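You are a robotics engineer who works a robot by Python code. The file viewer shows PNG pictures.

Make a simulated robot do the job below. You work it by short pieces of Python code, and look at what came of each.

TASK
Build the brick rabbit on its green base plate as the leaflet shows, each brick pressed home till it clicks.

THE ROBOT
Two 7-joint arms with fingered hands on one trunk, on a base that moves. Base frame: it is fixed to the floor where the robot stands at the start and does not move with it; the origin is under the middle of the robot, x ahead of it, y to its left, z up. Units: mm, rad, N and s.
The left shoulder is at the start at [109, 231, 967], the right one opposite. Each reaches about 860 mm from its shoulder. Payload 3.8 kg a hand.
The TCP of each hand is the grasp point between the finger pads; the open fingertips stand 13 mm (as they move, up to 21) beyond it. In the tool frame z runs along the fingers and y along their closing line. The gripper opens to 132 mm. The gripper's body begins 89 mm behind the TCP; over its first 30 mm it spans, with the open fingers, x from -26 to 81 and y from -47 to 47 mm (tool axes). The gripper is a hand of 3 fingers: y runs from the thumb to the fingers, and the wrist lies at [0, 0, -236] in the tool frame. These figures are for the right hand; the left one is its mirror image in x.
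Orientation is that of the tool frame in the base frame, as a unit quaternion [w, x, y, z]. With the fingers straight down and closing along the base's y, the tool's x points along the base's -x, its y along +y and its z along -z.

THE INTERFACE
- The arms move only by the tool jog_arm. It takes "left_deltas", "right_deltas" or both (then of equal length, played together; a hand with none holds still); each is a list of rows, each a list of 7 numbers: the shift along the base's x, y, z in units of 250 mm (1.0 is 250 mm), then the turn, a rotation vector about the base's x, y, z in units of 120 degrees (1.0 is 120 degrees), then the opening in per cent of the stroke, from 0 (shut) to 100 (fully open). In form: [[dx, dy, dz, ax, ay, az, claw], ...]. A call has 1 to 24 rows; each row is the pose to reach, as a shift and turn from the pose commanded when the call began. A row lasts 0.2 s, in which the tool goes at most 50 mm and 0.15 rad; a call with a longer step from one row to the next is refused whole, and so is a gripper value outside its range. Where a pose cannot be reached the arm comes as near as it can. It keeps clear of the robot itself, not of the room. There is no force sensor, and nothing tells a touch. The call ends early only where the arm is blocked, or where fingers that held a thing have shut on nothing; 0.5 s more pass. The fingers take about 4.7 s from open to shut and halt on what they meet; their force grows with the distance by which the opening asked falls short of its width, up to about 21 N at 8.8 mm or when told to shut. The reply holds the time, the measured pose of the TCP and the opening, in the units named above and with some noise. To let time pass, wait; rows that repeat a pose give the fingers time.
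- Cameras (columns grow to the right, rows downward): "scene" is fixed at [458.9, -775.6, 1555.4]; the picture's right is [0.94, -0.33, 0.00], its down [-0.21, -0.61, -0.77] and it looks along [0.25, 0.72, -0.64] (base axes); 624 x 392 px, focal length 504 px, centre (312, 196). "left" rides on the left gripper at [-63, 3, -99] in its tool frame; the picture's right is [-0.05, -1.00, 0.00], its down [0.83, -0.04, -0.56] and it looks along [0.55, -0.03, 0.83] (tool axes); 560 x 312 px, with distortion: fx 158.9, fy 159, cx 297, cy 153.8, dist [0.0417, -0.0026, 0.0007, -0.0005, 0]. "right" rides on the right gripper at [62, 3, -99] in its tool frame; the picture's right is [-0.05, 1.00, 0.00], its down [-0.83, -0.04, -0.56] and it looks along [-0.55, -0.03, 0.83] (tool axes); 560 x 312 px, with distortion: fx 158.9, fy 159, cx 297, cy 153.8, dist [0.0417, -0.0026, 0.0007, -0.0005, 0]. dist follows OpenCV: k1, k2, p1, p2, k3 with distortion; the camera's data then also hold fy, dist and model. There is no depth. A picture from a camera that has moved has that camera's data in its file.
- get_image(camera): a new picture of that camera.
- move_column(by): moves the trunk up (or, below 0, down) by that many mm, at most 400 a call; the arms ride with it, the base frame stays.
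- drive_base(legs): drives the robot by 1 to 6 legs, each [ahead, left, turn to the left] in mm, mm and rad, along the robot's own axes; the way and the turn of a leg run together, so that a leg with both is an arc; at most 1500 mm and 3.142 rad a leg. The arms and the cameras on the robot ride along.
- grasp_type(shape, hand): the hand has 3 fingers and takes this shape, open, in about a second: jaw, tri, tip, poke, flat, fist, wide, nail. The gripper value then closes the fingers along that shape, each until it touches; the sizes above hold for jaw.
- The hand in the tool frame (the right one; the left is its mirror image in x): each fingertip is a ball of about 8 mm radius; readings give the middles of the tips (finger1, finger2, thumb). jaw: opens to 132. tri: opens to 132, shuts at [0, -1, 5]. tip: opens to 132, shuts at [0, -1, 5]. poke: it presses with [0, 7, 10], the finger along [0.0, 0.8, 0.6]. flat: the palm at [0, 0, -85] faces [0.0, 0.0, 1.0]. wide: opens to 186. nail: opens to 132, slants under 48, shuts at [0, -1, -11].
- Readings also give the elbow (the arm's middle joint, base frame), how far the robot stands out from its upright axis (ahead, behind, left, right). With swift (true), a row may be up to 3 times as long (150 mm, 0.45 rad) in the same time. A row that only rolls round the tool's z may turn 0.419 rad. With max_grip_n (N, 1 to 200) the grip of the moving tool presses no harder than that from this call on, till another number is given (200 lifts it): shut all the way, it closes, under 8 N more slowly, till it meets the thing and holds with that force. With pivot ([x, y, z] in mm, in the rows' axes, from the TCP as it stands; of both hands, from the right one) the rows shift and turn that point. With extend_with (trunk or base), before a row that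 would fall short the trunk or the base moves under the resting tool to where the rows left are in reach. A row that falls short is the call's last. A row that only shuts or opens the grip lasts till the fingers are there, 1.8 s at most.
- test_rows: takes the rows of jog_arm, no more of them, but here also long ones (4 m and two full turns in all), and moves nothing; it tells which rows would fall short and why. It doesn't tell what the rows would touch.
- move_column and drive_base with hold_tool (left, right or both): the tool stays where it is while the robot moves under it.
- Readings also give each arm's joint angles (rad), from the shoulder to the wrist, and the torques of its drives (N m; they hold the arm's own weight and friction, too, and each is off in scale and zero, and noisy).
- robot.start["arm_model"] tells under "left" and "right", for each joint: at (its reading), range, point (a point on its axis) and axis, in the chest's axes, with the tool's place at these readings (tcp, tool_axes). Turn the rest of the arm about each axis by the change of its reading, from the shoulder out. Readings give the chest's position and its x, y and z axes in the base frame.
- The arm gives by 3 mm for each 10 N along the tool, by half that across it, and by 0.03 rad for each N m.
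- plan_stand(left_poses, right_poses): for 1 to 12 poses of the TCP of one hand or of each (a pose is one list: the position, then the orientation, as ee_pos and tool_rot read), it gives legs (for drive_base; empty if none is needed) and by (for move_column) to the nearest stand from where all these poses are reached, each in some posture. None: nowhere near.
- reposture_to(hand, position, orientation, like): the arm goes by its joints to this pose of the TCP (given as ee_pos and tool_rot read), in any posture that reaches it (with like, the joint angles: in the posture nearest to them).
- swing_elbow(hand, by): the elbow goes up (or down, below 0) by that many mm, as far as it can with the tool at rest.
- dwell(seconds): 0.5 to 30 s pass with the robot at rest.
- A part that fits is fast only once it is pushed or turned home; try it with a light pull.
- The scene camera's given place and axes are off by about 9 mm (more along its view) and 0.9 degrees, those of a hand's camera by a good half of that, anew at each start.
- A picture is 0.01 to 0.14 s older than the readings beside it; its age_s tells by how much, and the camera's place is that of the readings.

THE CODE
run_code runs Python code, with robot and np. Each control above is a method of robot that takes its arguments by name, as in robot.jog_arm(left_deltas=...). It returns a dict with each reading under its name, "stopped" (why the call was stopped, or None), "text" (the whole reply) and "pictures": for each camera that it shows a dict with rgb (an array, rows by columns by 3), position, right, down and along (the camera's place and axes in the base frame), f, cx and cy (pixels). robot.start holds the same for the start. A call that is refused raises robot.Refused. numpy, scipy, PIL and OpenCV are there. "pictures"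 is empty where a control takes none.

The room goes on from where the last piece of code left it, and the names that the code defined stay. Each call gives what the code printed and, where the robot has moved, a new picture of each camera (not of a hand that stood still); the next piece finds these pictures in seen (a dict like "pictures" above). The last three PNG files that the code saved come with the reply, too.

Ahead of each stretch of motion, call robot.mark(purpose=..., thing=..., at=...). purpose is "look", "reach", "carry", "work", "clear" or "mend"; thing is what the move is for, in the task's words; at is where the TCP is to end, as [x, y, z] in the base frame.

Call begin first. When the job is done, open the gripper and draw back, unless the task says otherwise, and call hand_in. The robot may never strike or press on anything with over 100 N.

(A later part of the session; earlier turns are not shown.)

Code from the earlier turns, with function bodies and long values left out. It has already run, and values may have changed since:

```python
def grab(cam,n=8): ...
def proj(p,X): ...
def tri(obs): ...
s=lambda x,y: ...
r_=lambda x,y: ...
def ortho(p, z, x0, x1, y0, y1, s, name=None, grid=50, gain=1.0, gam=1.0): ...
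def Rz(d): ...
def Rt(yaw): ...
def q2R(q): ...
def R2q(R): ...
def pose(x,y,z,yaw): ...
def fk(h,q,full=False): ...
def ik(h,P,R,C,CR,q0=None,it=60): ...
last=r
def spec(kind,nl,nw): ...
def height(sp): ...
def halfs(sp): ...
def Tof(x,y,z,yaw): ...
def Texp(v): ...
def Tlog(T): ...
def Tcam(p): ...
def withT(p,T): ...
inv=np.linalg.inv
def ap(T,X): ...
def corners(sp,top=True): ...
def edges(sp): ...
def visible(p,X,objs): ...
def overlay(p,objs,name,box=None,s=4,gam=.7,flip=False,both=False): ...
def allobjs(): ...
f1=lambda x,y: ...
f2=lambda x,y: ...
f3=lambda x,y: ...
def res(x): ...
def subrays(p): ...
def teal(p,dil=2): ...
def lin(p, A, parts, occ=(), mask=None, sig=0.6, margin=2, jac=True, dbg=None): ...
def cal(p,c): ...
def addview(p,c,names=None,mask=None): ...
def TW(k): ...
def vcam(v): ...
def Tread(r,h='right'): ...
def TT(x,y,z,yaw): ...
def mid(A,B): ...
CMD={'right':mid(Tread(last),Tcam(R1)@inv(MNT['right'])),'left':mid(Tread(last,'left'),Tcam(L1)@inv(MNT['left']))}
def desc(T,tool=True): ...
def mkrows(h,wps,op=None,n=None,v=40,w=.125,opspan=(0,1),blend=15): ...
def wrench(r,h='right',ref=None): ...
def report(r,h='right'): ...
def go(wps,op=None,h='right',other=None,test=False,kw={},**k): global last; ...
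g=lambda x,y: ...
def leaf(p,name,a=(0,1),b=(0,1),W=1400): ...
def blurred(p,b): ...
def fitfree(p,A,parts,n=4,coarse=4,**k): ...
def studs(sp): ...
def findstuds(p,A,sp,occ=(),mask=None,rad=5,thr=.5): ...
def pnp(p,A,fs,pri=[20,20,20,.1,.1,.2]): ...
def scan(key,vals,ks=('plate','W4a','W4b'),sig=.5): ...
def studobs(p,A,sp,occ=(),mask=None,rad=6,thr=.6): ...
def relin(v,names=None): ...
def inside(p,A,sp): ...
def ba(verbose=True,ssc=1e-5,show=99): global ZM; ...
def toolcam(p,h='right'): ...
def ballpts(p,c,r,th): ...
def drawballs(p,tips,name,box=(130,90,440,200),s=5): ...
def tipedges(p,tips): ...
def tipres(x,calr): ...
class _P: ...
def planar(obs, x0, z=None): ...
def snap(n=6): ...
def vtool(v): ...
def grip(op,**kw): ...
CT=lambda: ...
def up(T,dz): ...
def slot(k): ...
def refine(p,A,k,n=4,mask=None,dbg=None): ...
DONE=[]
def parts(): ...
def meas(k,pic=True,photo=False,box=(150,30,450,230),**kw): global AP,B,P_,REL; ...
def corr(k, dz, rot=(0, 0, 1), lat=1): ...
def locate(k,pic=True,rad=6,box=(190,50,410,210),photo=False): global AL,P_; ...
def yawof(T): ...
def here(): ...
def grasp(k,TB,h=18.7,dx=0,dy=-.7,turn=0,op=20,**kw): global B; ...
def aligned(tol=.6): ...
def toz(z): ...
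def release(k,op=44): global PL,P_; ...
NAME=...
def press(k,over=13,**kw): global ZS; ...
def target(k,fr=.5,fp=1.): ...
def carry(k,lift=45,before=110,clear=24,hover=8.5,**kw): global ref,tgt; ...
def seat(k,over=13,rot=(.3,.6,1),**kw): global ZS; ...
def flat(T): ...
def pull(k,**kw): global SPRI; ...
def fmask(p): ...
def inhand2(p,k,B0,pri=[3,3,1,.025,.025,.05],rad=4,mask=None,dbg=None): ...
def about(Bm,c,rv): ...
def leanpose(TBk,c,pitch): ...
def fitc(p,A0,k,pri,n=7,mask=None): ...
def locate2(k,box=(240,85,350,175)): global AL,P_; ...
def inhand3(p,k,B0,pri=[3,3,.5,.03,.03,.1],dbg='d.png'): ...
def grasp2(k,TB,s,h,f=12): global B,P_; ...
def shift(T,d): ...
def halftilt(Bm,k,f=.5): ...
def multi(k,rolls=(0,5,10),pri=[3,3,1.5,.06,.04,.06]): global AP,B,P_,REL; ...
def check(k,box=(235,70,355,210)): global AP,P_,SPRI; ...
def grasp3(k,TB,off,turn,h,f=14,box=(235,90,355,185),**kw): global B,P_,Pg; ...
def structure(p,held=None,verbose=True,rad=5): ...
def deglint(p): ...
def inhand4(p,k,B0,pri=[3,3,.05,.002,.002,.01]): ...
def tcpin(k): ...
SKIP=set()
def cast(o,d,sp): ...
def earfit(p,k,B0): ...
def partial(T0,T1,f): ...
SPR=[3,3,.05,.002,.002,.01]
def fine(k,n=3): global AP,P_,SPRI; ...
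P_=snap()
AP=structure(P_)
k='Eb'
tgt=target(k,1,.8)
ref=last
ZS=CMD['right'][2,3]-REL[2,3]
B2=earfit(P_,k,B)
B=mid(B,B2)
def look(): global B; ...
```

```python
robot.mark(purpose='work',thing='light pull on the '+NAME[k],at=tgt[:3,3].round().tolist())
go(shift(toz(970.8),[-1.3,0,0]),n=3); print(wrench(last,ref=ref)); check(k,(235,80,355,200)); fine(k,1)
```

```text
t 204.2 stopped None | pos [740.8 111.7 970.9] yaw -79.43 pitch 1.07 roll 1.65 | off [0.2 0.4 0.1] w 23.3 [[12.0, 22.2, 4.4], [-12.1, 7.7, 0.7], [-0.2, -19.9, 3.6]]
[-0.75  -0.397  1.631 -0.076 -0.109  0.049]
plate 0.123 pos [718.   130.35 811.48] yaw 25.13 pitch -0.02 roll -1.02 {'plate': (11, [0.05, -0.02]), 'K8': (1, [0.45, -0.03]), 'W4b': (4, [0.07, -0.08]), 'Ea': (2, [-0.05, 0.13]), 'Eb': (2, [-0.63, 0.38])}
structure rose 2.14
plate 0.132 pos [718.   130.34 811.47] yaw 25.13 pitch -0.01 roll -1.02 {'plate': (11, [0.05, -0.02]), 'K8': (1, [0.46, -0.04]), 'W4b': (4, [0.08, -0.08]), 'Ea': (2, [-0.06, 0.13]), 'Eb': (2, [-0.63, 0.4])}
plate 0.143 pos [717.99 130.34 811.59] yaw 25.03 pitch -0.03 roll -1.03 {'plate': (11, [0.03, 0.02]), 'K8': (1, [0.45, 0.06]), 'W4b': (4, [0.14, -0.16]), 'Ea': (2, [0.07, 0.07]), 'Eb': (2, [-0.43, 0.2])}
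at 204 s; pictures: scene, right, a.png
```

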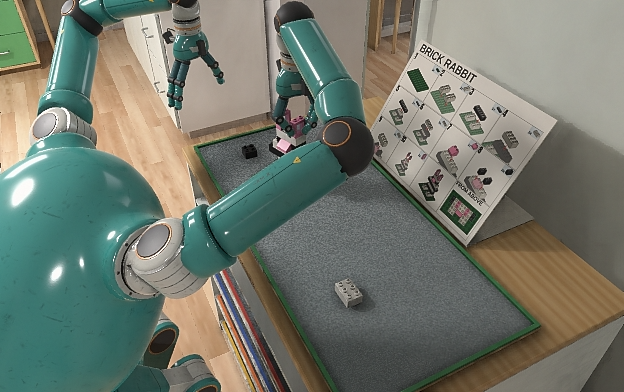

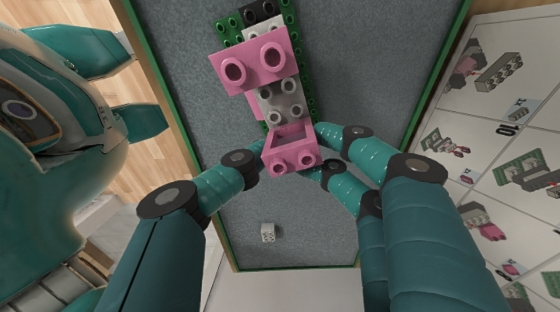

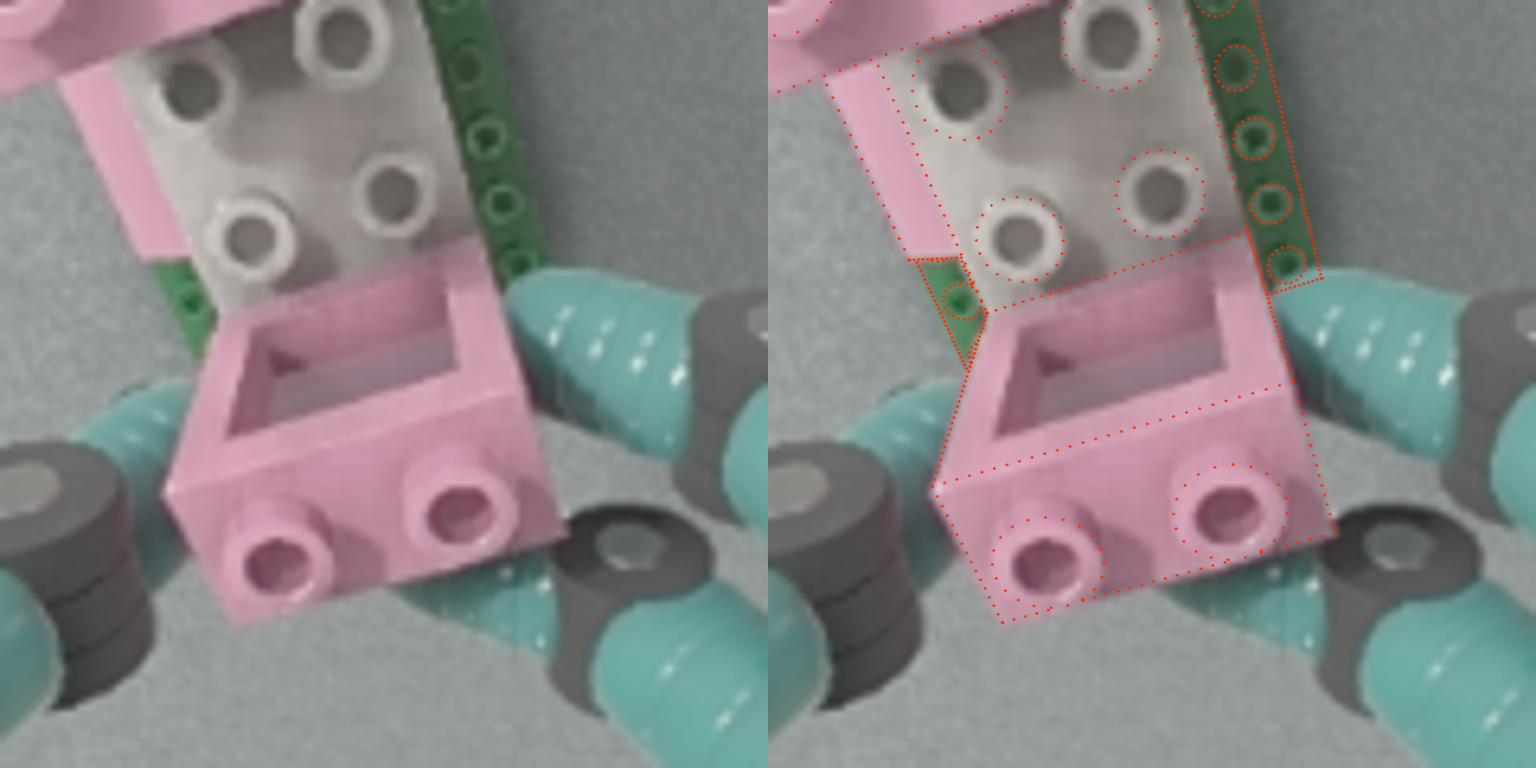

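```python
robot.mark(purpose='clear',thing=NAME[k],at=up(CMD['right'],55)[:3,3].round().tolist())
go(shift(toz(967.5),[0,-.8,0]),n=2); grip(46)
check(k,(195,20,355,190)); fine(k,1)
A,r=fitc(P_,AP@slot(k),k,[3,3,2,.08,.08,.1],n=14,mask=fmask(P_)); print(r,desc(inv(AP@slot(k))@A,False))
```

```text
t 204.8 stopped None | pos [740.8 111.4 969. ] yaw -79.44 pitch 0.98 roll 1.72 | off [-0.2  0.8  1.5] w 23.3 [[12.0, 22.2, 4.4], [-12.1, 7.7, 0.7], [-0.2, -19.9, 3.6]]
t 206.3 stopped None | pos [741.2 111.4 968.6] yaw -79.43 pitch 1.07 roll 1.65 | off [0.2 0.8 1.1] w 45.8 [[12.1, 30.0, 5.1], [-11.3, 30.4, 5.6], [0.2, -32.5, 4.3]]
plate 0.121 pos [717.73 130.28 809.7 ] yaw 25.14 pitch 0.00 roll -0.04 {'plate': (13, [0.01, 0.02]), 'K8': (1, [0.39, 0.19]), 'W4b': (2, [0.0, -0.01]), 'Ea': (2, [-0.03, 0.01]), 'Eb': (2, [-0.61, 0.46])}
structure rose -0.04
plate 0.117 pos [717.73 130.28 809.71] yaw 25.14 pitch 0.00 roll -0.04 {'plate': (13, [0.0, 0.02]), 'K8': (1, [0.39, 0.19]), 'W4b': (2, [-0.0, -0.01]), 'Ea': (2, [-0.02, 0.01]), 'Eb': (2, [-0.61, 0.44])}
plate 0.127 pos [717.72 130.28 809.81] yaw 25.06 pitch -0.02 roll -0.04 {'plate': (13, [0.01, -0.0]), 'K8': (1, [0.39, 0.19]), 'W4b': (2, [0.1, -0.11]), 'Ea': (2, [0.13, -0.11]), 'Eb': (2, [-0.42, 0.24])}
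11.220592302316561 pos [-0.05 -0.91 -0.23] yaw 0.28 pitch -0.33 roll -0.74
at 206 s; pictures: scene, right
```

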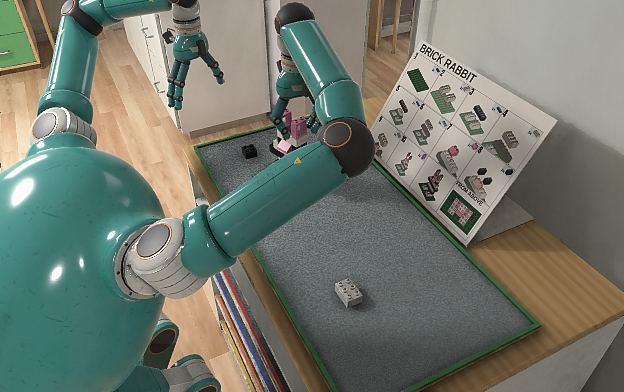

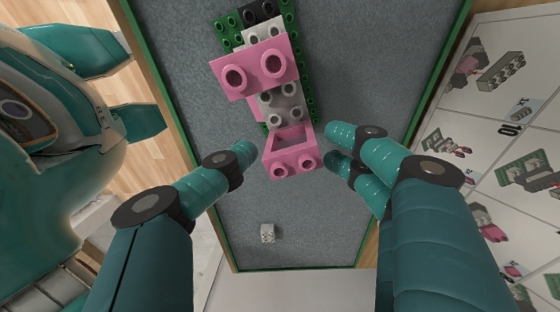

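```python
P_open=P_; AP_open=AP
DONE.append(k); SKIP.discard(k); PL=flat(Tcam(cal(P_,'right'))@AP)
wp=[up(CMD['right'],58), shift(up(CMD['right'],58),[-150,-10,0])]
go(wp,60,blend=8,test=True)
```

```text
7 every row is in reach
right fingertips at the last pose, as now bent (base frame): [[637.0, 56.0, 1022.0], [641.0, 33.0, 1021.0], [578.0, 33.0, 1021.0]]
at 206 s; pictures: scene
```

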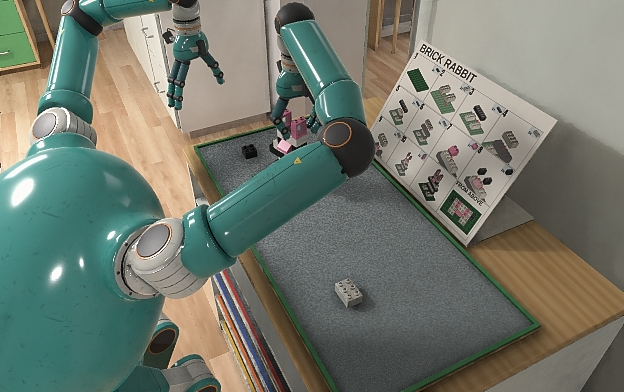

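```python
wp=[up(CMD['right'],58), shift(up(CMD['right'],58),[-150,10,0])]
robot.mark(purpose='clear',thing='brick rabbit',at=wp[-1][:3,3].round().tolist())
go(wp,60,blend=8)
P_=snap(); AP=structure(P_)
c=proj(withT(P_,np.eye(4)),ap(AP,[[16,0,100]]))[0]; print(c)
bx=(int(c[0]-75),int(max(0,c[1]-70)),int(c[0]+75),int(max(0,c[1]-70))+140)
overlay(withT(P_,np.eye(4)),[(s_,AP@T) for s_,T in parts()],'r.png',bx,5,both=True,gam=.65)
```

```text
t 208.2 stopped None | pos [ 602.1   58.1 1025. ] yaw -79.44 pitch 0.98 roll 1.72 | off [ 1.3  2.  -0.5] w 59.7 [[11.8, 37.6, 4.4], [-11.9, 38.3, 4.5], [-0.2, -39.7, 4.4]]
plate 0.117 pos [718.54 131.66 809.35] yaw 25.06 pitch 0.19 roll -0.04 {'plate': (18, [-0.03, -0.02]), 'W4e': (4, [-0.09, 0.11]), 'W4d': (4, [0.07, -0.09]), 'W4b': (4, [0.04, 0.01]), 'Eb': (2, [0.05, -0.01])}
[418.822  43.505]
at 208 s; pictures: scene, right, r.png
```

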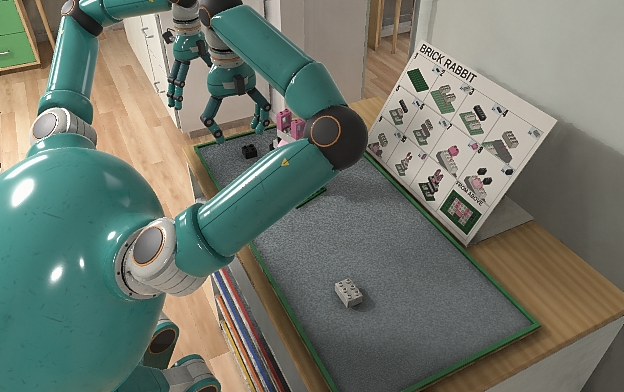

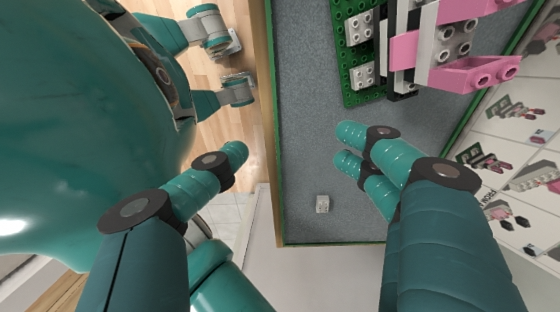

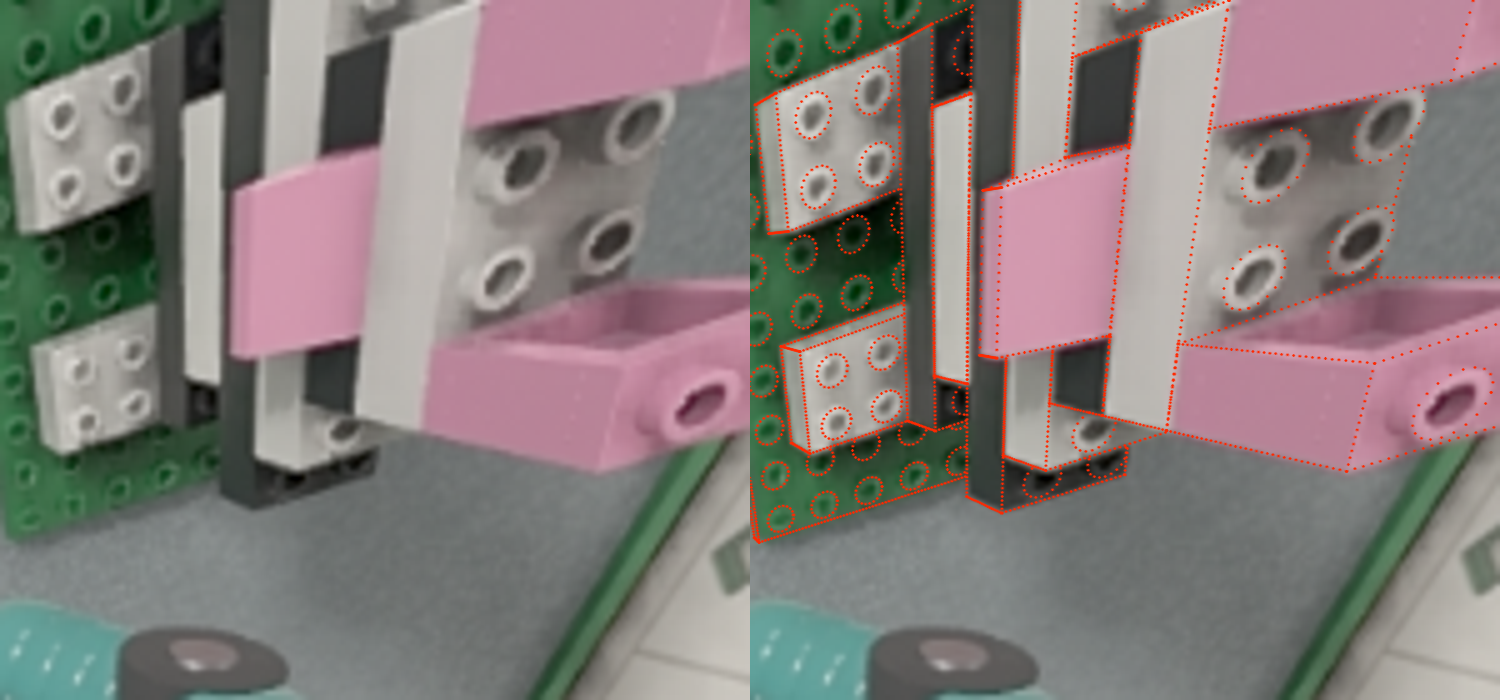

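```python
SKIP.add('Eb'); structure(P_); SKIP.discard('Eb')
from PIL import Image
pl=grab('left',8); im=np.clip(pl['rgb'],0,255).astype(np.uint8)
c=proj(pl,ap(PL,[[16,0,90]]))[0]; print(c)
Image.fromarray(im).resize((1400,780),Image.LANCZOS).save('l.png')
ps=grab('scene',8); im=np.clip(ps['rgb'],0,255).astype(np.uint8)
Image.fromarray(im).crop((170,20,580,330)).resize((1435,1085),Image.LANCZOS).save('s.png')
```

```text
plate 0.103 pos [718.58 131.65 809.18] yaw 25.03 pitch 0.23 roll -0.03 {'plate': (18, [-0.02, -0.02]), 'W4e': (4, [-0.1, 0.09]), 'W4d': (4, [0.08, -0.08]), 'W4b': (4, [0.07, 0.01]), 'Eb': (2, [0.1, 0.03])}
[299.176 246.366]
at 208 s; pictures: l.png, s.png
```

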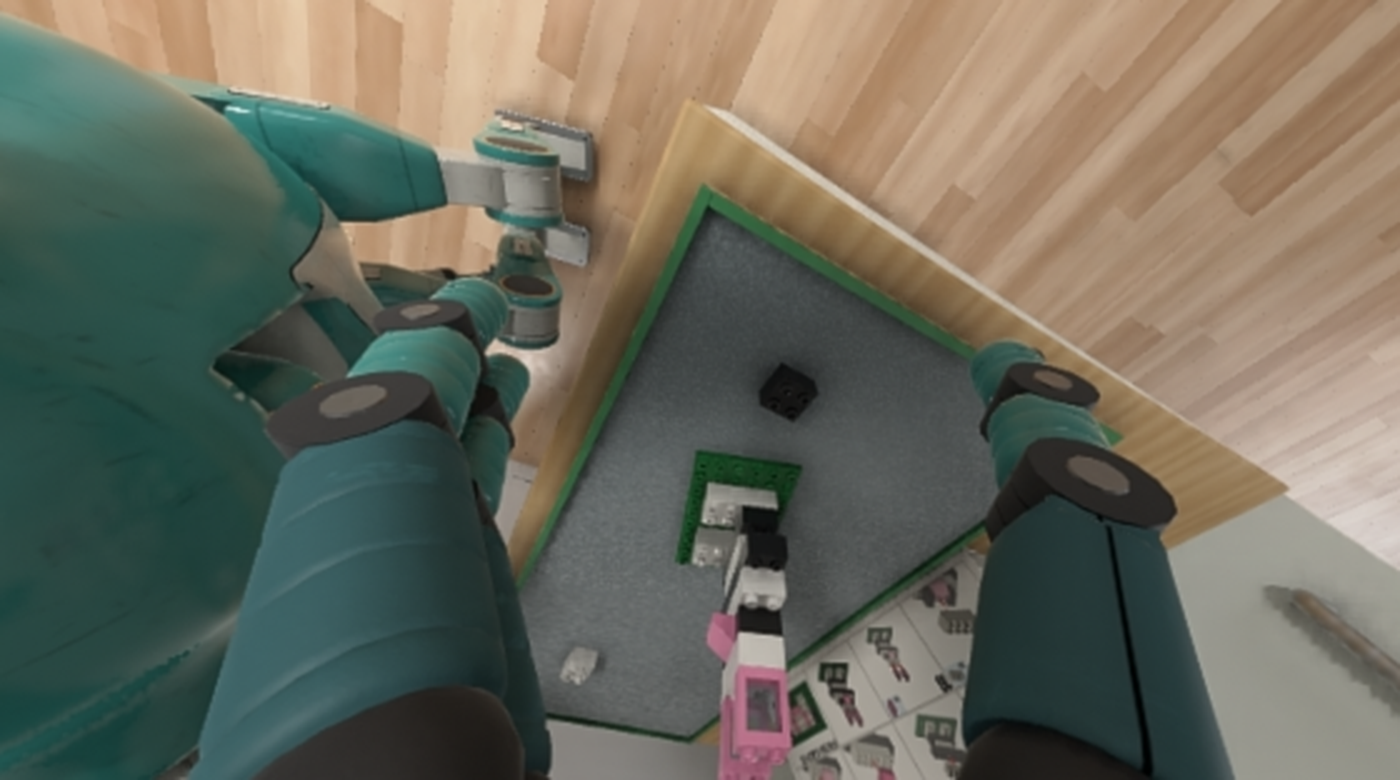

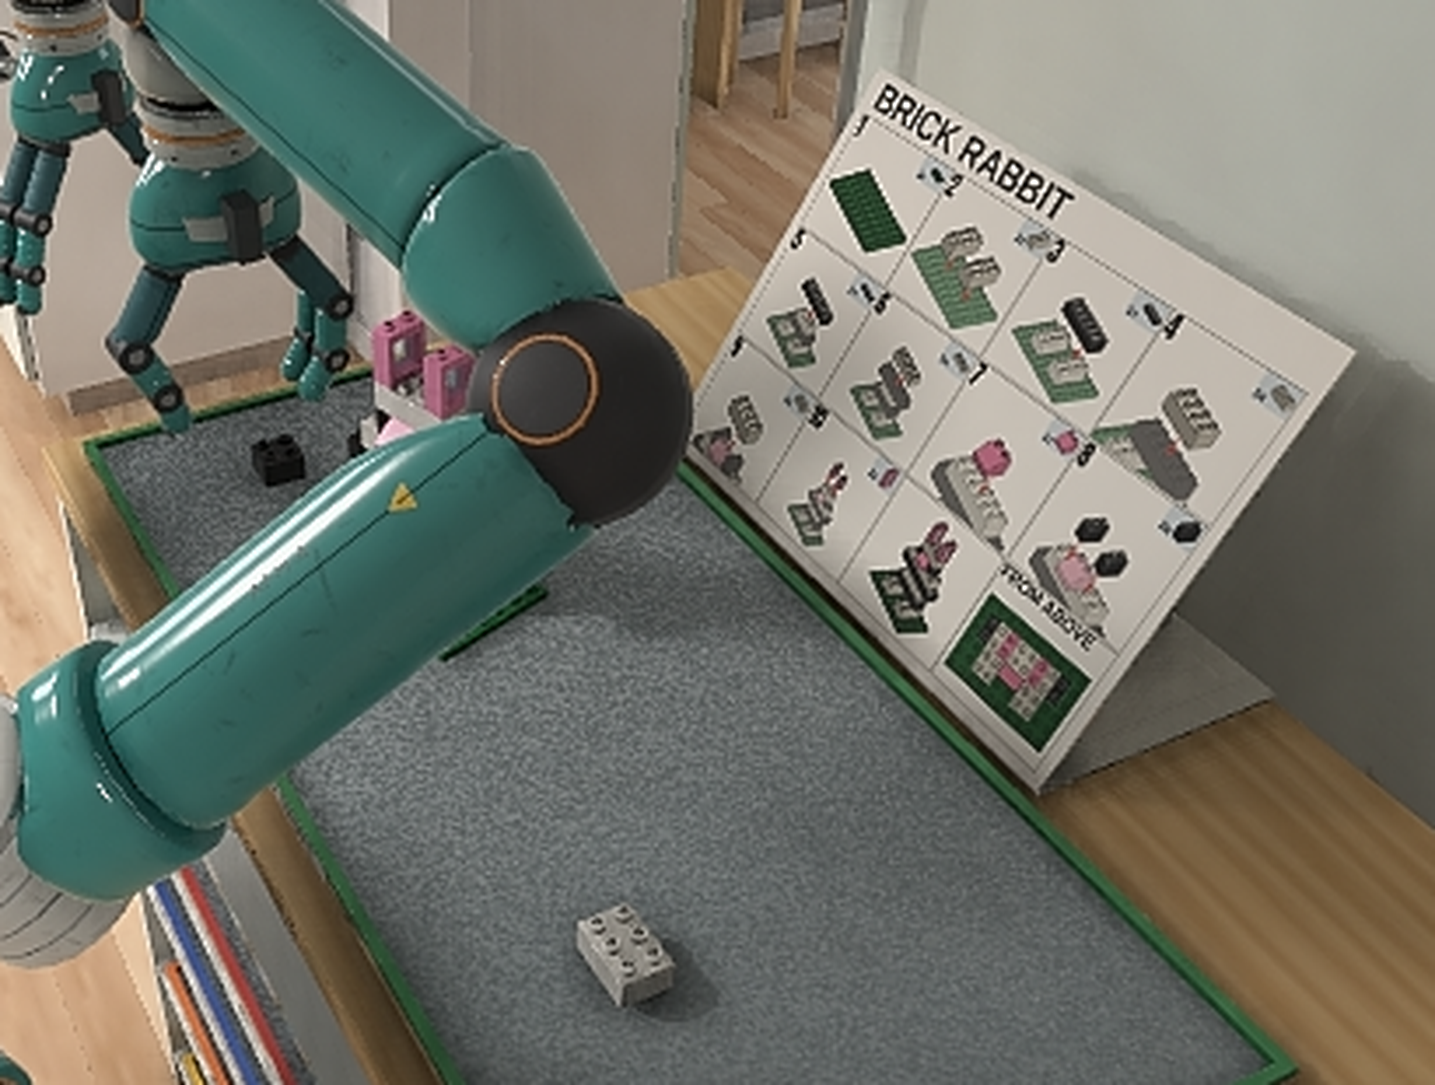

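Request:
hand_in()

```text
Handed in.
```

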